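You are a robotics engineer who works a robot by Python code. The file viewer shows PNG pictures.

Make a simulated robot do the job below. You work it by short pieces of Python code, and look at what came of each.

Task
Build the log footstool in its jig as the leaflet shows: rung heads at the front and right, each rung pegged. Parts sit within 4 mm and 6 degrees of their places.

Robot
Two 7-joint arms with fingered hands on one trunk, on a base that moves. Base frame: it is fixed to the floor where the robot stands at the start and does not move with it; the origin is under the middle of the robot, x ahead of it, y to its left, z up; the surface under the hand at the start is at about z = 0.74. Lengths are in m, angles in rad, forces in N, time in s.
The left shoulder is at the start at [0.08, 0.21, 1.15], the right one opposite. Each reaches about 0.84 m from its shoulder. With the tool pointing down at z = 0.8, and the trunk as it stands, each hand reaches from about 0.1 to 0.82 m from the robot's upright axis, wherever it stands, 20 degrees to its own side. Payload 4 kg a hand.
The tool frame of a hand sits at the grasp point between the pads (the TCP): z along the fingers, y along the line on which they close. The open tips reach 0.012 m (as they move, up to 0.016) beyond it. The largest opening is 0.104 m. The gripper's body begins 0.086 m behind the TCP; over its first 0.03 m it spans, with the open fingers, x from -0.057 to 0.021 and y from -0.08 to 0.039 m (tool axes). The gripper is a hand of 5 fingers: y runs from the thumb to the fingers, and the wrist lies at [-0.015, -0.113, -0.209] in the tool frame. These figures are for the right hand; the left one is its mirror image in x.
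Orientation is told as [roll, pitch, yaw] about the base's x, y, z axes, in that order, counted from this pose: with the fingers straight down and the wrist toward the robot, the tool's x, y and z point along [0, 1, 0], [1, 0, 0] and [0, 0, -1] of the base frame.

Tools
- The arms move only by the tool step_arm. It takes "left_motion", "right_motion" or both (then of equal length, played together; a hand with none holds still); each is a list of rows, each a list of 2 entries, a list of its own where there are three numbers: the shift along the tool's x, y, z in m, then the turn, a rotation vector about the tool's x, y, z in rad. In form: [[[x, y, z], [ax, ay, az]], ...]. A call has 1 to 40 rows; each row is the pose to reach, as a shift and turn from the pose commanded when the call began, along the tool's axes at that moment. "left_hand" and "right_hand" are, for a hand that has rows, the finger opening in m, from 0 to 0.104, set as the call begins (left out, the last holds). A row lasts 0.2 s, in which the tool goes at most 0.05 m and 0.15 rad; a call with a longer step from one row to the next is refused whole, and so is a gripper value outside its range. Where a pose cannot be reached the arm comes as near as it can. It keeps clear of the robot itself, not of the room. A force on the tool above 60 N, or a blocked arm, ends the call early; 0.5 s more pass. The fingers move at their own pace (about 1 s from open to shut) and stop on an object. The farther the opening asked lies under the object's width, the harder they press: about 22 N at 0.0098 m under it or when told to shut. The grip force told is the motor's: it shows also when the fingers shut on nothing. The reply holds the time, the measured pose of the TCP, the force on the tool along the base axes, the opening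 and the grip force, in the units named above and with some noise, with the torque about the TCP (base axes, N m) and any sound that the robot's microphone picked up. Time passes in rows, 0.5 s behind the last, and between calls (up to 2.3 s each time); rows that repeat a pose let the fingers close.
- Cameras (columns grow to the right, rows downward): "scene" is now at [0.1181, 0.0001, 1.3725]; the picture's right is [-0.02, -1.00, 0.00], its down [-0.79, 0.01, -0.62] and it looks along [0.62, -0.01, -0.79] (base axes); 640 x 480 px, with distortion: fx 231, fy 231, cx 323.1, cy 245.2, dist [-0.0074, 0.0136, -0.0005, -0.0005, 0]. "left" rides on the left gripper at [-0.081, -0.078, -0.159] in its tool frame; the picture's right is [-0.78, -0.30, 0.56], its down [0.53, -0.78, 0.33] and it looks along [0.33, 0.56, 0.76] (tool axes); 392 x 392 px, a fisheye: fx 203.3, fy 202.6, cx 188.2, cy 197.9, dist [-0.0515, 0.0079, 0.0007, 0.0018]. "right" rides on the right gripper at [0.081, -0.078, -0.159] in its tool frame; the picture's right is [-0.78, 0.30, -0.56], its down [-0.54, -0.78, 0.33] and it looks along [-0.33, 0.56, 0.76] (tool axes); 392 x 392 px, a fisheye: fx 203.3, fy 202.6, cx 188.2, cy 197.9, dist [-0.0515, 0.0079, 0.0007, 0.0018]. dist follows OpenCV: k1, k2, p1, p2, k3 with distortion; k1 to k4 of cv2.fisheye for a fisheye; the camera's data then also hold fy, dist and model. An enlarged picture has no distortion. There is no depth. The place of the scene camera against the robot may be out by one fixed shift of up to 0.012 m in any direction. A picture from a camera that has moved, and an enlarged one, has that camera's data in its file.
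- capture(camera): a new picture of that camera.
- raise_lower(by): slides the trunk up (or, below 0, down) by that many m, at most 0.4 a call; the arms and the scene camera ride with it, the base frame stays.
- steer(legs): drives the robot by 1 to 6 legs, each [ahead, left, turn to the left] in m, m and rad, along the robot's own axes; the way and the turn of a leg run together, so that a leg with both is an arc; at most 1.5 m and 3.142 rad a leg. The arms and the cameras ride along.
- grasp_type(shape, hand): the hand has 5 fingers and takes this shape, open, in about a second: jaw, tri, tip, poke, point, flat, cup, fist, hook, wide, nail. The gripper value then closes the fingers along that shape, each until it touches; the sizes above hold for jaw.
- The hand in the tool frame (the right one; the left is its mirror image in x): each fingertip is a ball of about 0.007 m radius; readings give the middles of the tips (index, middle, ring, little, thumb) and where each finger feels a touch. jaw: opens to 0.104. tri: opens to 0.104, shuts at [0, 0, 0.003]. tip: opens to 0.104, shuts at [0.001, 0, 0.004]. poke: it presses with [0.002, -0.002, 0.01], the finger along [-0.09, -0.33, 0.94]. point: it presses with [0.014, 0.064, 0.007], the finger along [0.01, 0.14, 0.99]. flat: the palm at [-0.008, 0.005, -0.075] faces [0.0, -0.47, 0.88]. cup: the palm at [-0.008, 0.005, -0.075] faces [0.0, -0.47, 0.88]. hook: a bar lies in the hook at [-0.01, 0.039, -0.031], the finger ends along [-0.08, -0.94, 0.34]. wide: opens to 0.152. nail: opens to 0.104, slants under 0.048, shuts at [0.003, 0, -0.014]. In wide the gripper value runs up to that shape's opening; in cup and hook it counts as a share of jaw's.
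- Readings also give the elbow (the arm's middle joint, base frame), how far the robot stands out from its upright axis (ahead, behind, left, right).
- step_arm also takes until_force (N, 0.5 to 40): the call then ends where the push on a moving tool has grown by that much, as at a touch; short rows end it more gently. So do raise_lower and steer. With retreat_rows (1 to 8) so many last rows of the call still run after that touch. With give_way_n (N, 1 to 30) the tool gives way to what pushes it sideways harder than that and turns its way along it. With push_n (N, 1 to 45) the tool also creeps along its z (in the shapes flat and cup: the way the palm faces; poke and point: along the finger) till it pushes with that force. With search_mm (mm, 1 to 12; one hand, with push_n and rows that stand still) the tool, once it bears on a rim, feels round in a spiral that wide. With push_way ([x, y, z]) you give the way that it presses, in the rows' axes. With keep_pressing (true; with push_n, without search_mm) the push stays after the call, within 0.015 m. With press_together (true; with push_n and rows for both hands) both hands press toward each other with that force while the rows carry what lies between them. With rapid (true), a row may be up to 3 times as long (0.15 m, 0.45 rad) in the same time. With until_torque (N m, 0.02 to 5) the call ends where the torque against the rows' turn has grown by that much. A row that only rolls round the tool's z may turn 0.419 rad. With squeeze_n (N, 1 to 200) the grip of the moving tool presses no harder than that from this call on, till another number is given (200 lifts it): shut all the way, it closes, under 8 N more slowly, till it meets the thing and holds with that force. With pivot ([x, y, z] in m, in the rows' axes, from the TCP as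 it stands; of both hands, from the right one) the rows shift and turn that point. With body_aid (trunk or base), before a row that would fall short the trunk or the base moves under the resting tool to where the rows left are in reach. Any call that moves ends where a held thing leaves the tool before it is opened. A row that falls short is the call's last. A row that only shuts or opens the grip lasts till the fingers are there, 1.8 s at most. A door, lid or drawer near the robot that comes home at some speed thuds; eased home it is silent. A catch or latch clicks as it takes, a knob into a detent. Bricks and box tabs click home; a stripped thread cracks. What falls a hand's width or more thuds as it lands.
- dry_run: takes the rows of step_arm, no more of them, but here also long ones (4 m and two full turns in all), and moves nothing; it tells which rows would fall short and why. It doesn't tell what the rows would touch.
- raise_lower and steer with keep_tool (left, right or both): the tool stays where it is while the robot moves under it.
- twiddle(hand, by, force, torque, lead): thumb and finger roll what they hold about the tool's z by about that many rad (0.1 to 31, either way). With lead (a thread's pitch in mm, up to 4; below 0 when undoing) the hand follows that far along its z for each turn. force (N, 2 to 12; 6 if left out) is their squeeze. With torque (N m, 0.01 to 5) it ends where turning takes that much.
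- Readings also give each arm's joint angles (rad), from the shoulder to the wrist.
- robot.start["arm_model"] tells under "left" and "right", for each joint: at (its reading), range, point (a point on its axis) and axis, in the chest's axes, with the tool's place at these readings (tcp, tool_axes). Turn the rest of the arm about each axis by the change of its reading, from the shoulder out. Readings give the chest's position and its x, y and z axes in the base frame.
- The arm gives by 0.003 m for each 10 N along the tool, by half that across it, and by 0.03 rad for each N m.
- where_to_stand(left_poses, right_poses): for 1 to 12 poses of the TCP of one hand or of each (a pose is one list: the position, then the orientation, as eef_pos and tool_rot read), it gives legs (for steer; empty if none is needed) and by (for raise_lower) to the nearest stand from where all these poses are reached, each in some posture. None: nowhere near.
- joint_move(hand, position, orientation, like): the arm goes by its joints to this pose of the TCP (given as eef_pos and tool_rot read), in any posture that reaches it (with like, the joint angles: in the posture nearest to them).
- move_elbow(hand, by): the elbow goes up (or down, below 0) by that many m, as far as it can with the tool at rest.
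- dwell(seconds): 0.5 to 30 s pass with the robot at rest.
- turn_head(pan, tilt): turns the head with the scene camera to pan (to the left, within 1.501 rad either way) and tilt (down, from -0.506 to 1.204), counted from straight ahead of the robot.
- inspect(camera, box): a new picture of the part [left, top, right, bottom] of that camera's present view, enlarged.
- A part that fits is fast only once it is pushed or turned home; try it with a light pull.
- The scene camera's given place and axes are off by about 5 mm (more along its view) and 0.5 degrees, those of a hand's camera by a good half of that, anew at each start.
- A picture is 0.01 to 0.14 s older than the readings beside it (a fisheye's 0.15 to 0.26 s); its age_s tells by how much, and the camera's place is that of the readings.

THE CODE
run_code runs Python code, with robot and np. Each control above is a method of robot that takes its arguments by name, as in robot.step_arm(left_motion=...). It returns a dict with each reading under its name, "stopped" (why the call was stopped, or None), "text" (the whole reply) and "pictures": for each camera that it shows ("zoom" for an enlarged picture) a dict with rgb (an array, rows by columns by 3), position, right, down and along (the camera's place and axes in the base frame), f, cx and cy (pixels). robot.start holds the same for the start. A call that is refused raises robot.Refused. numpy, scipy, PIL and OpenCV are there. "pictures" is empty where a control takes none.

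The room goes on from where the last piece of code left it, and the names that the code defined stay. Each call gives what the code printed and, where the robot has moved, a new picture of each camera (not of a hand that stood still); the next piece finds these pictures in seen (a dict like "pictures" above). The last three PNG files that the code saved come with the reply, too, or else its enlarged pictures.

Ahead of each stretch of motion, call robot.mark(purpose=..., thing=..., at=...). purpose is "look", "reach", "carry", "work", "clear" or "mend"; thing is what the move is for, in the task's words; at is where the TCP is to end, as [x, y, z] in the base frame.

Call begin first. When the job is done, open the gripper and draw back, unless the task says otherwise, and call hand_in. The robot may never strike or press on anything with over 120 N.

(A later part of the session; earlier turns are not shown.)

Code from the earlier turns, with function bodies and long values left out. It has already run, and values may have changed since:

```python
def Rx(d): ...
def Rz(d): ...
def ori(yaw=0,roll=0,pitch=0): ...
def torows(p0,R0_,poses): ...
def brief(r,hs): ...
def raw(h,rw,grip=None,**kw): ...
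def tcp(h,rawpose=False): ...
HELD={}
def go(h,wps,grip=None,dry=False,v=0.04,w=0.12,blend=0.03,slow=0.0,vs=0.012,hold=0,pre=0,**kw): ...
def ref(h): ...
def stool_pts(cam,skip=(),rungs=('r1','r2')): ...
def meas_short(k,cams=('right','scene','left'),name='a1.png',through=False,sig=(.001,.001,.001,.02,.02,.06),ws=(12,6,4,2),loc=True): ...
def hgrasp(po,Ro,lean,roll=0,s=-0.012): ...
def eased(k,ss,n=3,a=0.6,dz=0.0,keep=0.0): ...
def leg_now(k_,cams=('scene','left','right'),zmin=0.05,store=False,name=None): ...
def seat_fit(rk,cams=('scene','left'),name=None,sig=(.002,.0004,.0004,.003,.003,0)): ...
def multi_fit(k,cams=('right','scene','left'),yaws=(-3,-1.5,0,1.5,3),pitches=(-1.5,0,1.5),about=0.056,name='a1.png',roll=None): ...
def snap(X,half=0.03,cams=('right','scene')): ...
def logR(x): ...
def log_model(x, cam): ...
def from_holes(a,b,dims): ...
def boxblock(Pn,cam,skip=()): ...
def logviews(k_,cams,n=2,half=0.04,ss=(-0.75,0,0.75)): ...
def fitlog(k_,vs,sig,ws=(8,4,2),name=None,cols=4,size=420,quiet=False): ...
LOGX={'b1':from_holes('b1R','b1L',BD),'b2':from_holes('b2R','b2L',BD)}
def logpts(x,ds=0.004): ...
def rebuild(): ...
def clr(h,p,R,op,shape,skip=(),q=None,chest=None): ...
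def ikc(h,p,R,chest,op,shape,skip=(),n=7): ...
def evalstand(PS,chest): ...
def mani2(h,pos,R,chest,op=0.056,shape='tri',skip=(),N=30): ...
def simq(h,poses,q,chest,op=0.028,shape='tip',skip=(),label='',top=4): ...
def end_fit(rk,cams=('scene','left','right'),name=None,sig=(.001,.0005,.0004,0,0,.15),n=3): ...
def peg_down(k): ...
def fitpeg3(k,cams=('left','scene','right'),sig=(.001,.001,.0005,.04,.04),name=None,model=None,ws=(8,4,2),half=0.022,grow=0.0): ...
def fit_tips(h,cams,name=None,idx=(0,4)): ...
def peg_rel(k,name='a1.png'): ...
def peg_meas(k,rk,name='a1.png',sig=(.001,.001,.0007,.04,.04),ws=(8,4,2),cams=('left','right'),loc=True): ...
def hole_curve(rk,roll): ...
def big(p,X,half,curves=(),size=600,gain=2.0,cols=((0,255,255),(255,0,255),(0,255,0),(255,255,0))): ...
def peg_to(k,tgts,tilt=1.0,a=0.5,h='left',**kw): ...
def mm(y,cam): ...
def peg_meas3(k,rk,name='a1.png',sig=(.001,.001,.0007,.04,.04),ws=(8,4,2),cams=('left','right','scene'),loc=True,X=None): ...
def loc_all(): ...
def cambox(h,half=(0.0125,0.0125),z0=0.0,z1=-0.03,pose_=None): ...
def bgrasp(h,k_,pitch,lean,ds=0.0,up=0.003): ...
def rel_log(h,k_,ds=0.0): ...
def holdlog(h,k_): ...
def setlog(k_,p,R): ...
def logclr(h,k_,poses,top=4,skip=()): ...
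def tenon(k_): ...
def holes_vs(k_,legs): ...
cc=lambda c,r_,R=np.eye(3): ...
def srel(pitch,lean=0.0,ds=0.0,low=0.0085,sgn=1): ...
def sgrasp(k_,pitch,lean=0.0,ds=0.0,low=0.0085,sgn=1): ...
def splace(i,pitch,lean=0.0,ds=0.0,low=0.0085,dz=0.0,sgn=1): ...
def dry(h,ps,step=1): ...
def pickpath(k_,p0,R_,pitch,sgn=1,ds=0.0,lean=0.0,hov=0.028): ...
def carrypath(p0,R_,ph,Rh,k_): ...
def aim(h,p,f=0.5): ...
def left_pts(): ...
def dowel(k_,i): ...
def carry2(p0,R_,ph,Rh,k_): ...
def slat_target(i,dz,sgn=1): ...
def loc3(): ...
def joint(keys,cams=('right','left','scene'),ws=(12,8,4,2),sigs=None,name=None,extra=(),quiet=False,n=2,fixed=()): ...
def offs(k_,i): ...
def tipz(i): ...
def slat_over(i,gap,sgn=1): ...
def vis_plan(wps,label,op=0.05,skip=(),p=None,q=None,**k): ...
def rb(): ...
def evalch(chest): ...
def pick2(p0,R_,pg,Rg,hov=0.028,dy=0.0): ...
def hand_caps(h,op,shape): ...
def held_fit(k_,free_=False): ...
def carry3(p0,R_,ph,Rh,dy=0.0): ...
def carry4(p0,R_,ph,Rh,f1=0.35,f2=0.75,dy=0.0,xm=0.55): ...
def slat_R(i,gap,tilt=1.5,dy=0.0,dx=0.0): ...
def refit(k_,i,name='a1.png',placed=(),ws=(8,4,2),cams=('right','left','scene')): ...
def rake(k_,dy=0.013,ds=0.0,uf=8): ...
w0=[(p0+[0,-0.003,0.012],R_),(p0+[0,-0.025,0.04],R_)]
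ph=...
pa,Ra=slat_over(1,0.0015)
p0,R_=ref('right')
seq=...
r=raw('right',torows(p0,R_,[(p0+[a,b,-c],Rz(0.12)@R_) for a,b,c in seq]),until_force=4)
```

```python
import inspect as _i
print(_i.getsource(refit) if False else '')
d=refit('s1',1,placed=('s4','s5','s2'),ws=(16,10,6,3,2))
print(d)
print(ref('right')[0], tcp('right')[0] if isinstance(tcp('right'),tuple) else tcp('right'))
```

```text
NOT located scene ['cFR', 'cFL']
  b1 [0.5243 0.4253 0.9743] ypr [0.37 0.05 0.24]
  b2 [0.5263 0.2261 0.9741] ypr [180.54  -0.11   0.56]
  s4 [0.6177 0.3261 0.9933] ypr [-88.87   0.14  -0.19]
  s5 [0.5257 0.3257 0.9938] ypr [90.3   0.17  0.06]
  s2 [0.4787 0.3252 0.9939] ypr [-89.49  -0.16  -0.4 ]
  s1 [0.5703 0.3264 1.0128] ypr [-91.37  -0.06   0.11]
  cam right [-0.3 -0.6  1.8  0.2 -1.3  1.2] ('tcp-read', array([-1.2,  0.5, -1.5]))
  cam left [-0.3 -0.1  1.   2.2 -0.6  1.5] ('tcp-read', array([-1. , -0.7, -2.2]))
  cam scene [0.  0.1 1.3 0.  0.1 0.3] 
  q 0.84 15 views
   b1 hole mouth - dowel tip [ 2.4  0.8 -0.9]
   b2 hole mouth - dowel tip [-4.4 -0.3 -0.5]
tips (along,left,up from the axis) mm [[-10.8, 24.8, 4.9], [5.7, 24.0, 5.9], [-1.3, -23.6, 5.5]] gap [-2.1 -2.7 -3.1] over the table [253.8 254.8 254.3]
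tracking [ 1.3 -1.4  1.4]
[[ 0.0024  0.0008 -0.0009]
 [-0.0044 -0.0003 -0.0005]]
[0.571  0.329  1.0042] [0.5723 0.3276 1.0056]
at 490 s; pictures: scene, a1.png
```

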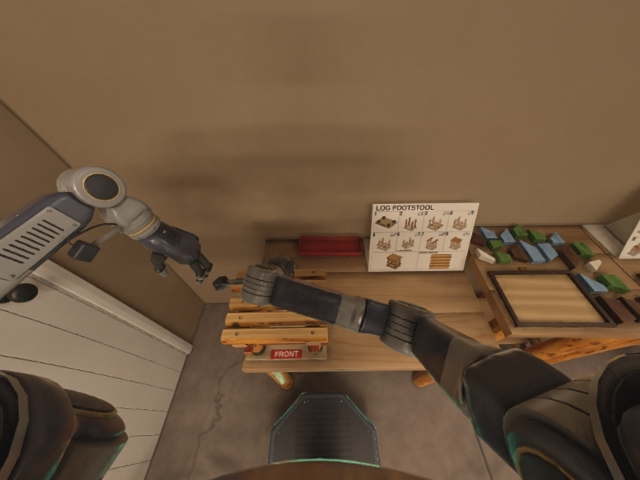

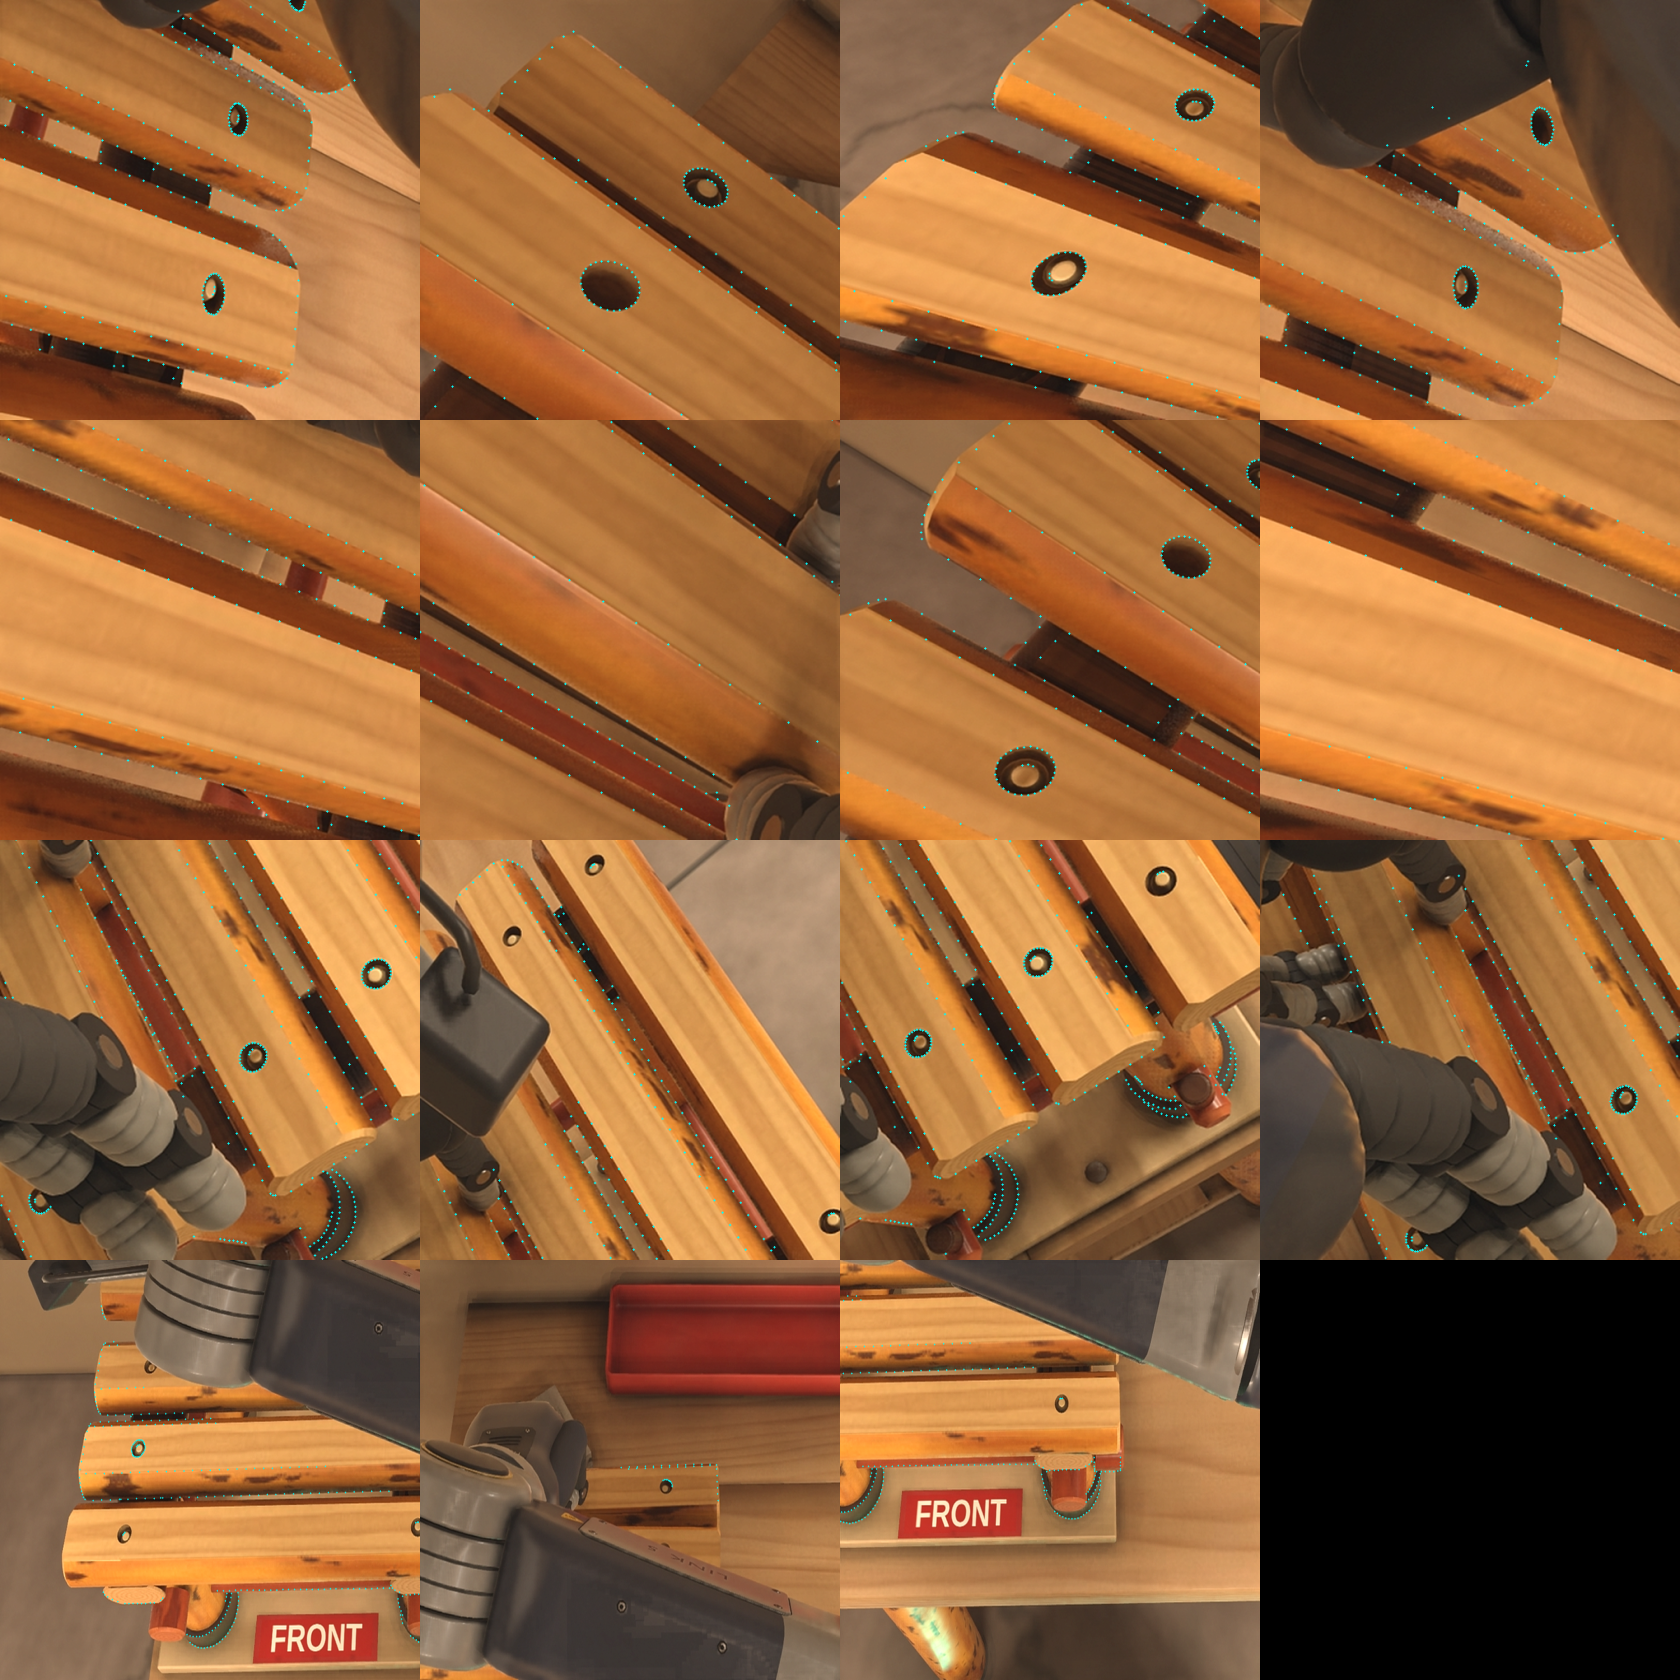

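```python
robot.mark(purpose='carry',thing='fifth slat',at=[0.572,0.328,1.0])
p0,R_=ref('right')
r=raw('right',torows(p0,R_,[(p0+[0.0003,0,0.0025],Rz(0.6)@R_),(p0+[0.001,0,0.003],Rz(1.9)@R_)]))
brief(r) if False else None
d=refit('s1',1,placed=('s4','s5','s2'),ws=(16,10,6,3,2))
```

```text
t 490.8 stopped: None
right tcp [0.5717 0.327  1.0102] [-1.6 -0.   2.8] read [0.5734, 0.3286, 1.0089] F [-0.5, 0.4, -0.9] M [0.02, 0.01, -0.01] w 0.0333 gf 18.7 
   q [-0.274, 0.686, -1.035, 1.358, -0.033, -1.524, 1.204] el [0.3875, 0.0255, 1.157] chest [0.1304, 0.2033, 1.3978]
  > right_touch: [[0.0093, 0.0193, 0.0053], [-0.0085, 0.0179, 0.0051], -, -, [0.0002, -0.0205, 0.0049]]
  > right joints allow a turn about the tool's z of: [1.047, -2.793]
  NOT located scene ['cFR', 'cFL']
  b1 [0.5242 0.4252 0.9743] ypr [0.42 0.04 0.32]
  b2 [0.5263 0.2261 0.9741] ypr [180.54  -0.1    0.51]
  s4 [0.6178 0.3262 0.9933] ypr [-88.83   0.14  -0.15]
  s5 [0.5257 0.3257 0.9939] ypr [90.31  0.14  0.04]
  s2 [0.4786 0.3252 0.9939] ypr [-89.48  -0.13  -0.45]
  s1 [0.5704 0.3255 1.0144] ypr [-90.94   0.79   0.05]
  cam right [-2.9 -1.3  0.6  0.2 -1.6 23.8] ('tcp-read', array([-1. , -1.8, -1.4]))
  cam left [-0.1 -0.3  0.4  1.8 -0.7  0.3] ('tcp-read', array([-1.3, -0.4, -1.6]))
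  cam scene [ 0.1  0.   1.2  0.  -0.   0.3] 
  q 0.84 15 views
   b1 hole mouth - dowel tip [1.8 0.2 2.2]
   b2 hole mouth - dowel tip [-3.5 -1.  -0.4]
tips (along,left,up from the axis) mm [[-10.9, 24.7, 5.0], [5.6, 24.0, 6.1], [-1.3, -23.7, 5.7]] gap [-2.2 -2.7 -3.1] over the table [255.7 256.5 256.2]
tracking [0.3 0.2 0.2]
at 491 s; pictures: scene, a1.png
```

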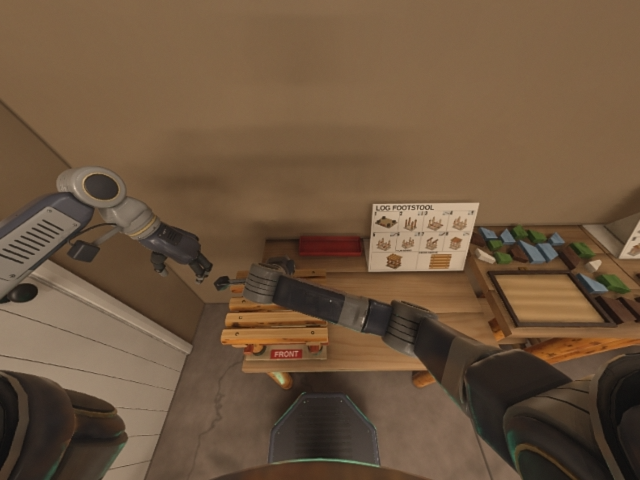

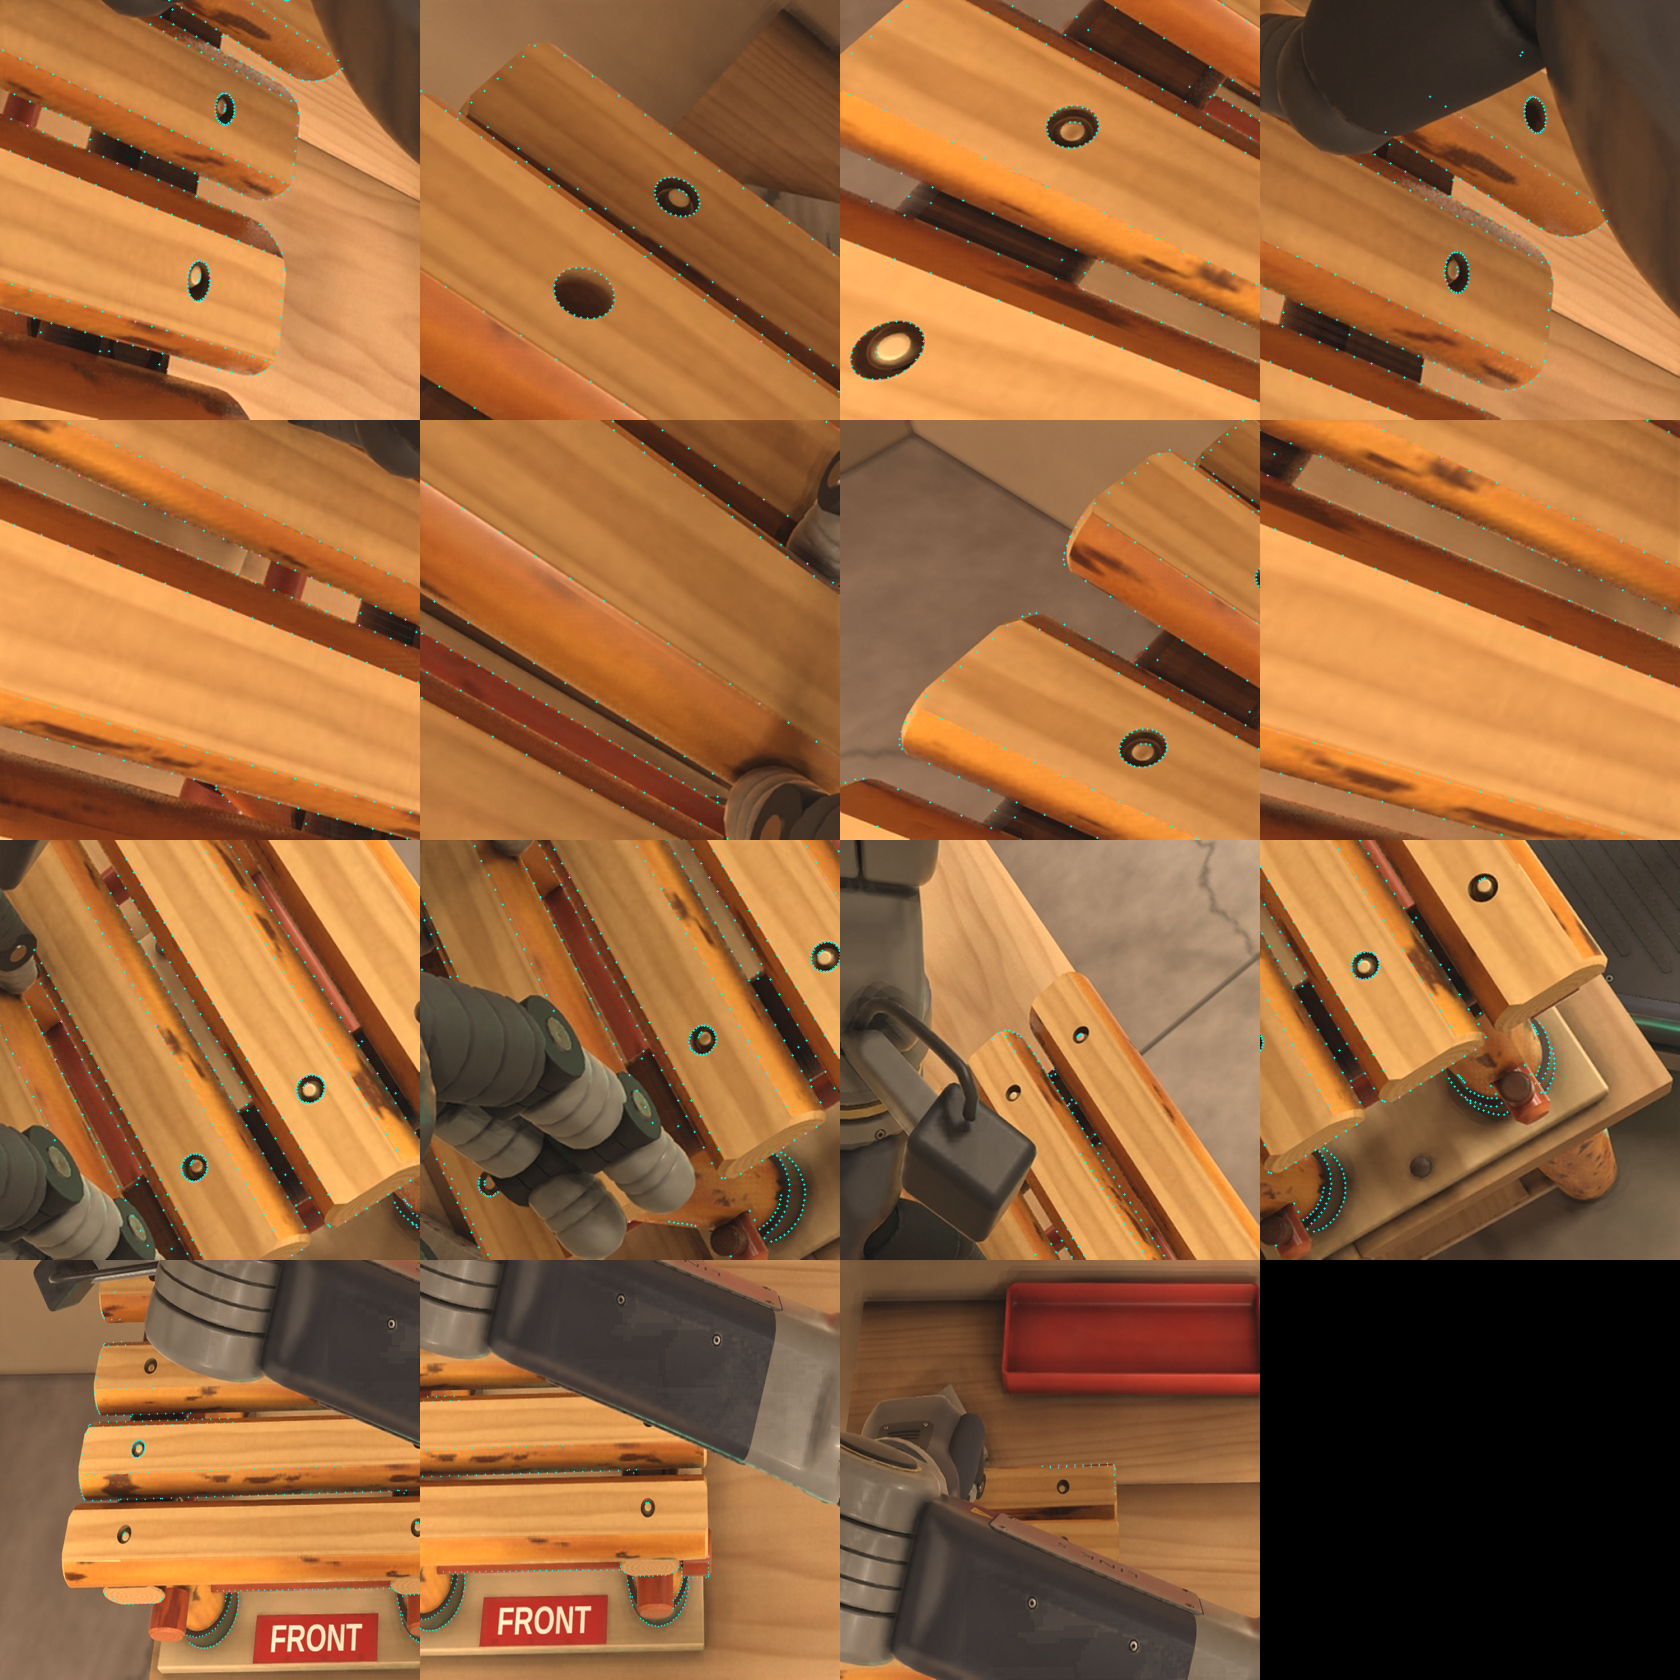

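```python
d=refit('s1',1,placed=('s4','s5','s2'),ws=(16,10,6,3,2))
print(ref('right')[0], ori(ref('right')[1]) if True else '')
```

```text
NOT located scene ['cFR', 'cFL']
  b1 [0.5242 0.4253 0.9743] ypr [0.44 0.03 0.44]
  b2 [0.5263 0.2262 0.9742] ypr [180.54  -0.08   0.45]
  s4 [0.6177 0.3263 0.9934] ypr [-88.78   0.16  -0.28]
  s5 [0.5256 0.3257 0.9939] ypr [90.33  0.12  0.04]
  s2 [0.4786 0.3252 0.994 ] ypr [-89.47  -0.13  -0.38]
  s1 [0.5704 0.3255 1.0145] ypr [-90.9    0.82   0.08]
  cam right [-1.5 -0.8  1.2 -0.4 -1.  11.9] ('tcp-read', array([-1. , -1.8, -1.4]))
  cam left [-0.1 -0.1  0.8  2.  -0.6  0.5] ('tcp-read', array([-1.3, -0.5, -1.7]))
  cam scene [ 0.1  0.   1.1  0.1 -0.   0.1] 
  q 0.86 15 views
   b1 hole mouth - dowel tip [1.8 0.2 2.3]
   b2 hole mouth - dowel tip [-3.5 -0.9 -0.4]
tips (along,left,up from the axis) mm [[-10.8, 24.7, 5.0], [5.7, 24.0, 6.1], [-1.2, -23.6, 5.7]] gap [-2.2 -2.7 -3.1] over the table [255.7 256.5 256.2]
tracking [0.3 0.2 0.2]
Traceback (most recent call last):
  File "code263", line 2, in <module>
    print(ref('right')[0], ori(ref('right')[1]) if True else '')
                           ~~~^^^^^^^^^^^^^^^^^
  File "code10", line 10, in ori
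    def ori(yaw=0,roll=0,pitch=0): return Rz(yaw)@Ry(pitch)@Rx(roll)@R0   # degrees
                                          ~~^^^^^
  File "code10", line 9, in Rz
    def Rz(d): return Rot.from_euler('z',d,degrees=True).as_matrix()
                      ~~~~~~~~~~~~~~^^^^^^^^^^^^^^^^^^^^
ValueError: Expected `angles` parameter to have shape (N, 1), got (3, 3).
at 491 s; pictures: scene, a1.png
```

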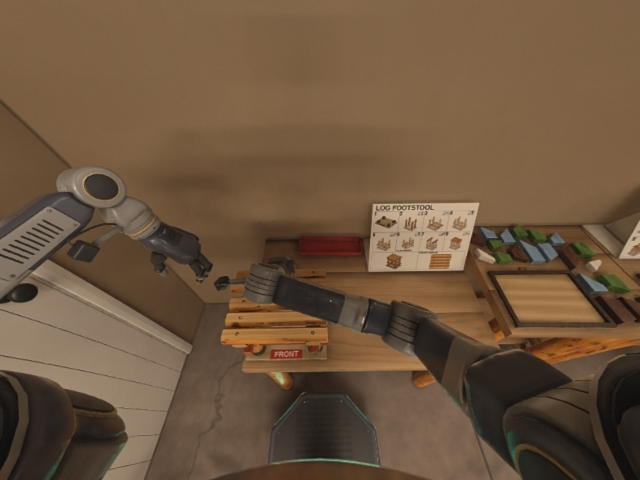

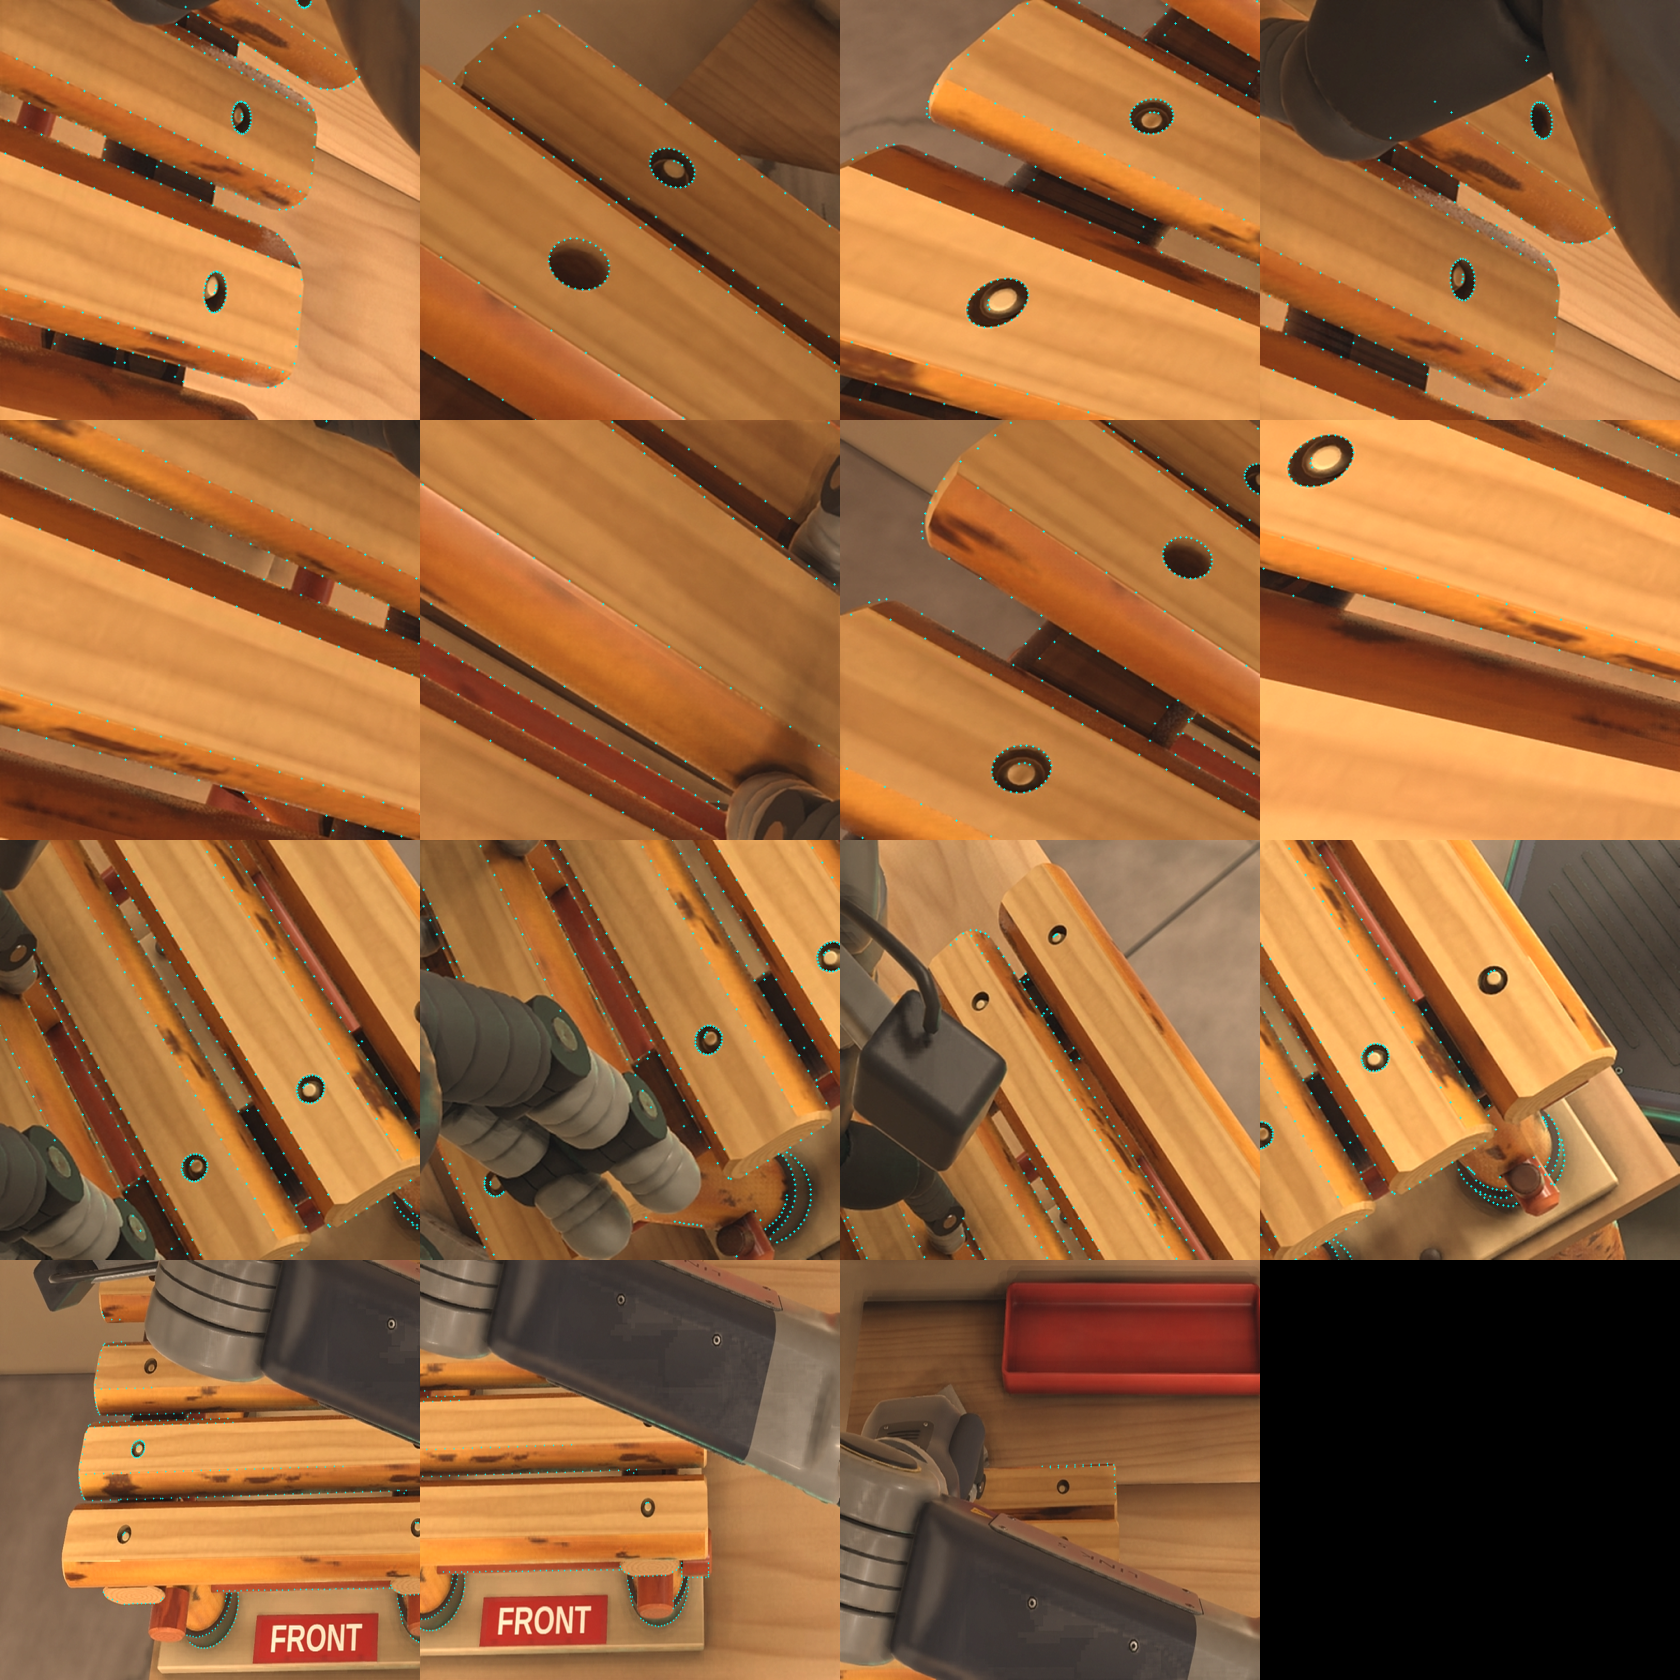

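```python
p0,R_=ref('right')
r=raw('right',torows(p0,R_,[(p0+[0.0004,0.0002,0.0006],Rz(0.7)@Rx(-0.6)@R_),(p0+[0.0009,0.0004,0.0006],Rz(1.4)@Rx(-0.8)@R_)]))
d=refit('s1',1,placed=('s4','s5','s2'),ws=(16,10,6,3,2))
```

```text
t 491.4 stopped: None
right tcp [0.5735 0.3267 1.0103] [-2.5 -0.1  4.5] read [0.5735, 0.3287, 1.0088] F [0.5, 0.5, -0.5] M [-0.01, 0.06, -0.02] w 0.031 gf 17.7 
   q [-0.272, 0.689, -1.044, 1.356, -0.031, -1.518, 1.178] el [0.3925, 0.0245, 1.1593] chest [0.1304, 0.2034, 1.3978]
  > right_touch: [[0.0089, 0.0188, 0.0061], [-0.0078, 0.0183, 0.0043], -, -, [-0.0001, -0.0208, 0.0051]]
  > right joints allow a turn about the tool's z of: [1.047, -2.618]
  NOT located scene ['cFR', 'cFL']
  b1 [0.5243 0.4253 0.9743] ypr [0.38 0.03 0.46]
  b2 [0.5265 0.2261 0.9742] ypr [180.51  -0.07   0.35]
  s4 [0.6179 0.3264 0.9935] ypr [-88.74   0.2   -0.14]
  s5 [0.5258 0.3258 0.994 ] ypr [90.35  0.12  0.1 ]
  s2 [0.4788 0.3253 0.994 ] ypr [-89.44  -0.11  -0.44]
  s1 [0.572  0.3254 1.0152] ypr [-87.12  -0.99  -0.82]
  cam right [ 0.5 -0.2  0.5  0.2 -0.6 -1.9] ('tcp-read', array([-0.1, -1.8, -0.4]))
  cam left [-0.3 -0.4  0.5  2.1 -1.   0.1] ('tcp-read', array([-1.2, -0.3, -1.6]))
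  cam scene [-0.1  0.   0.9  0.1  0.   0.1] 
  q 0.86 15 views
   b1 hole mouth - dowel tip [-3.7 -0.5 -0.3]
   b2 hole mouth - dowel tip [ 4.3 -1.4  3.3]
tips (along,left,up from the axis) mm [[-11.3, 24.3, 4.8], [7.0, 24.6, 7.1], [-1.8, -25.0, 5.4]] gap [-2.6 -1.8 -1.8] over the table [255.4 258.  256.9]
tracking [-0.5 -0.1 -0.6]
at 491 s; pictures: scene, a1.png
```

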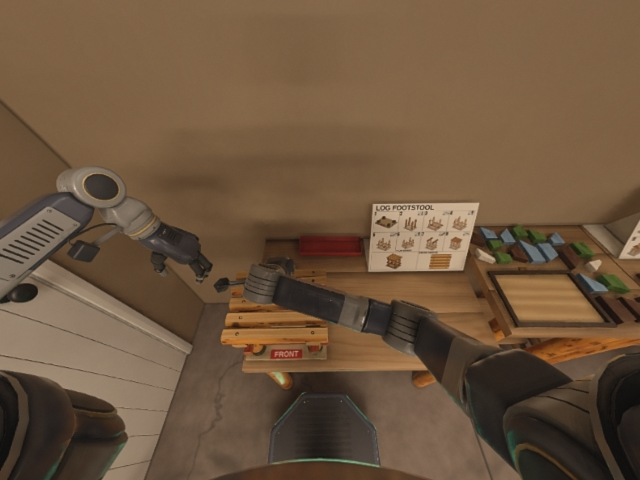

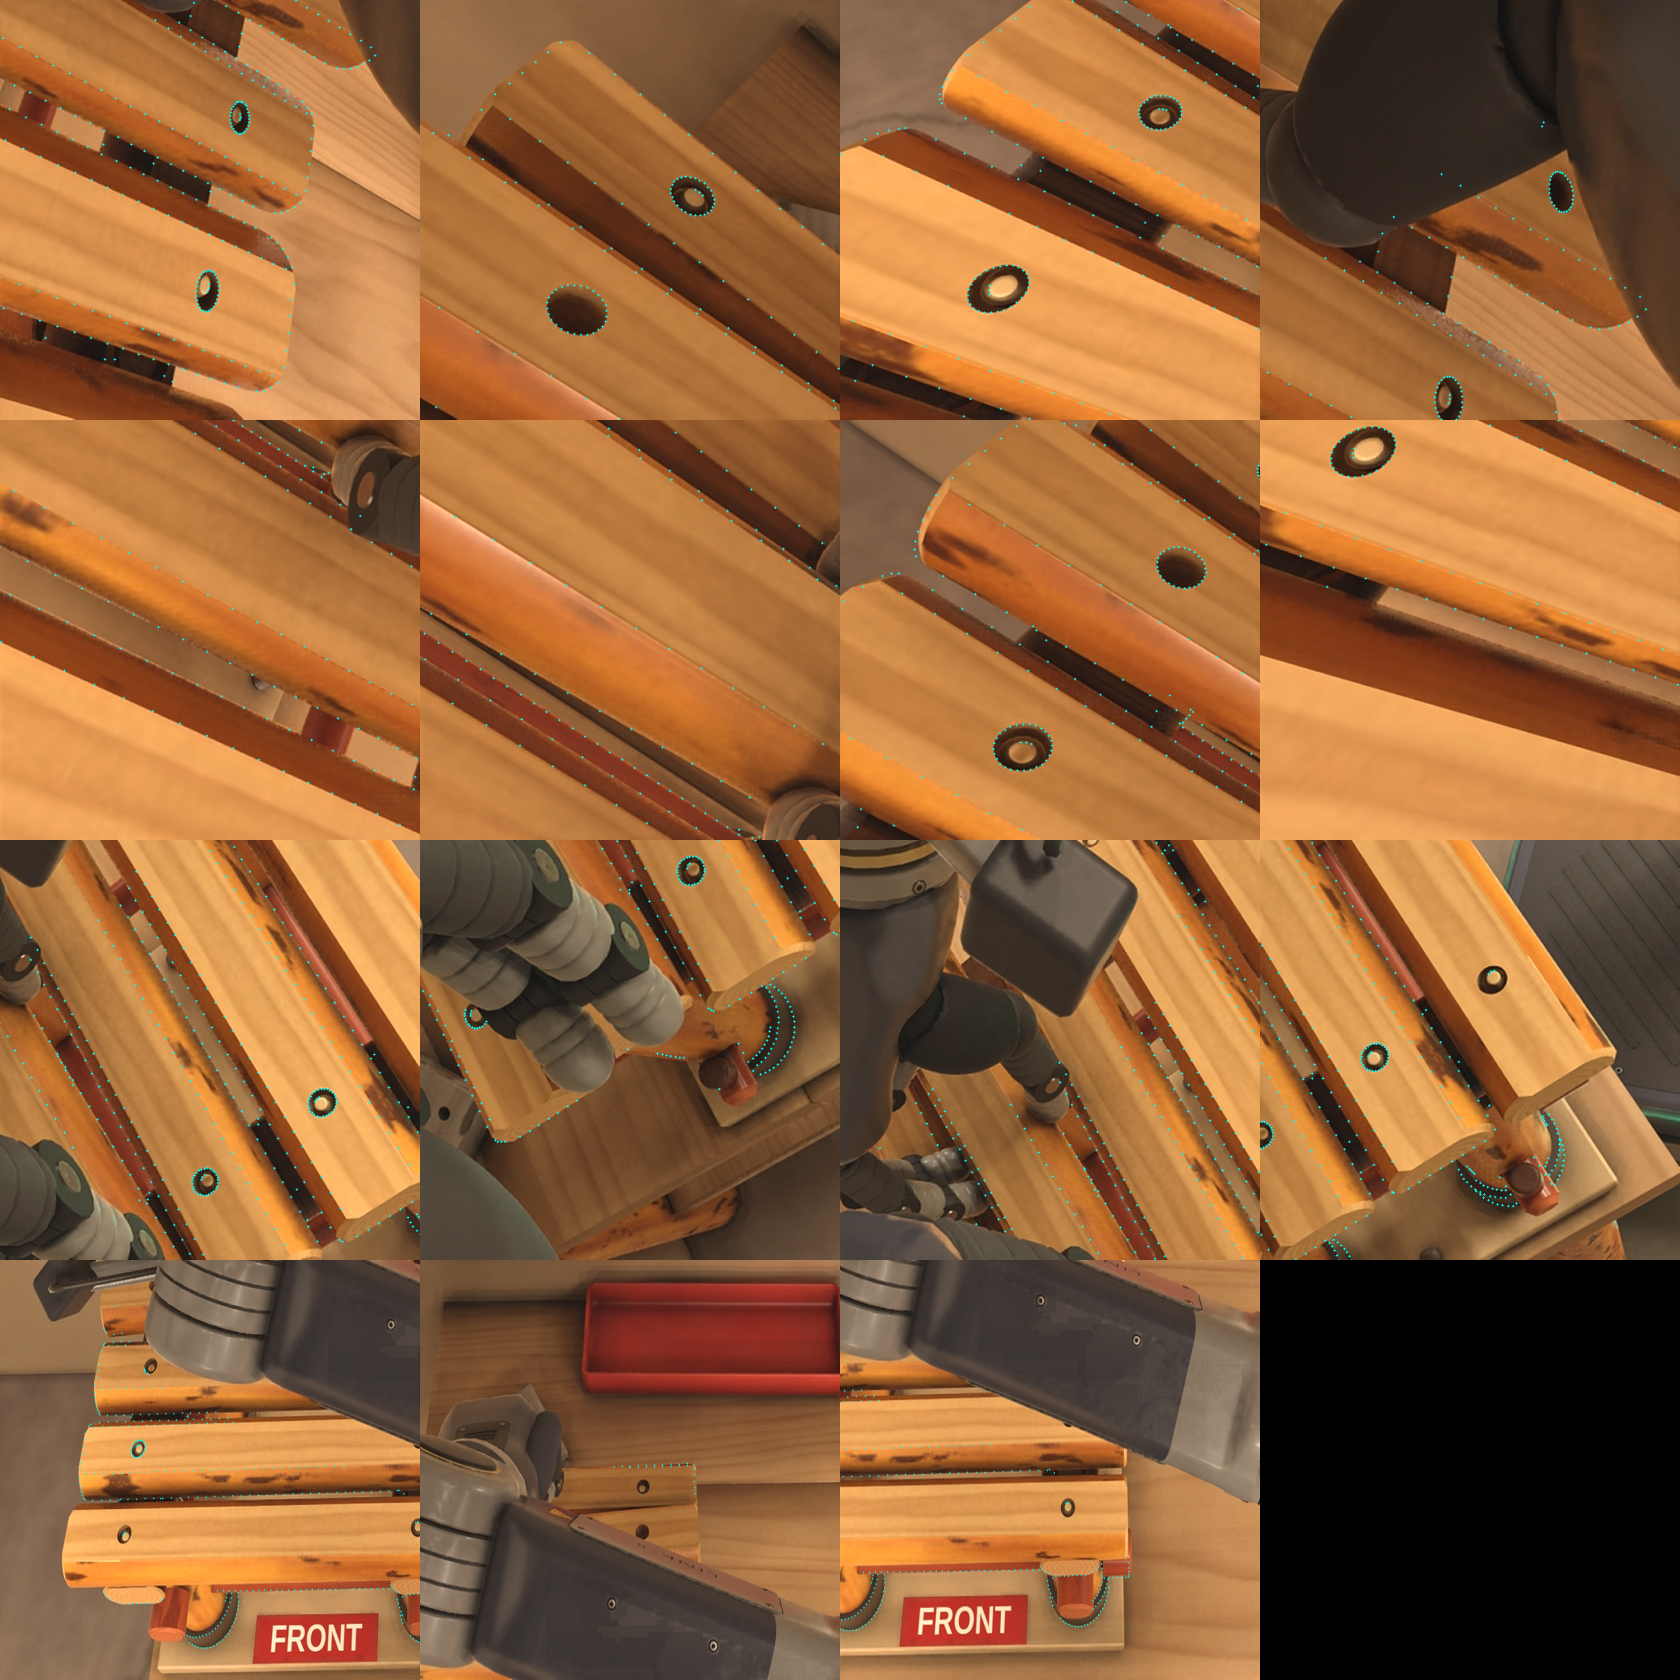

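```python
c=robot.capture(camera='right'); print(c['text'][:1500]); print({k:v for k,v in c['pictures']['right'].items() if k!='rgb'})
d=refit('s1',1,placed=('s4','s5','s2'),ws=(16,10,6,3,2))
```

```text
taken
{'position': array([0.4887, 0.4081, 1.1656]), 'right': array([ 0.3532, -0.7257,  0.5904]), 'down': array([-0.7314, -0.6077, -0.3094]), 'along': array([ 0.5834, -0.3226, -0.7454]), 'f': 203.3, 'cx': 188.2, 'cy': 197.9, 'fy': 202.6, 'dist': array([-0.0515,  0.0079,  0.0007,  0.0018]), 'model': 'fisheye', 'age_s': 0.216}
  NOT located scene ['cFR', 'cFL']
  b1 [0.5243 0.4253 0.9745] ypr [0.41 0.03 0.46]
  b2 [0.5265 0.2261 0.9743] ypr [180.56  -0.07   0.3 ]
  s4 [0.6178 0.3264 0.9937] ypr [-88.7    0.21  -0.12]
  s5 [0.5258 0.3257 0.994 ] ypr [90.35  0.1   0.11]
  s2 [0.4788 0.3253 0.9941] ypr [-89.44  -0.1   -0.46]
  s1 [0.572  0.3254 1.0151] ypr [-87.08  -0.91  -0.92]
  cam right [-0.6 -0.6  0.8  0.1 -1.2  5.3] ('tcp-read', array([-0.1, -1.8, -0.4]))
  cam left [-0.3 -0.1  0.6  1.6 -1.   0.7] ('tcp-read', array([-1.1, -0.5, -1.6]))
  cam scene [-0.   0.1  0.7  0.1 -0.   0. ] 
  q 0.87 15 views
   b1 hole mouth - dowel tip [-3.6 -0.6 -0.3]
   b2 hole mouth - dowel tip [ 4.4 -1.5  3.1]
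tips (along,left,up from the axis) mm [[-11.3, 24.3, 4.9], [7.0, 24.5, 7.2], [-1.9, -25.0, 5.4]] gap [-2.6 -1.8 -1.8] over the table [255.4 258.  256.9]
tracking [-0.5 -0.1 -0.6]
at 491 s; pictures: scene, a1.png
```

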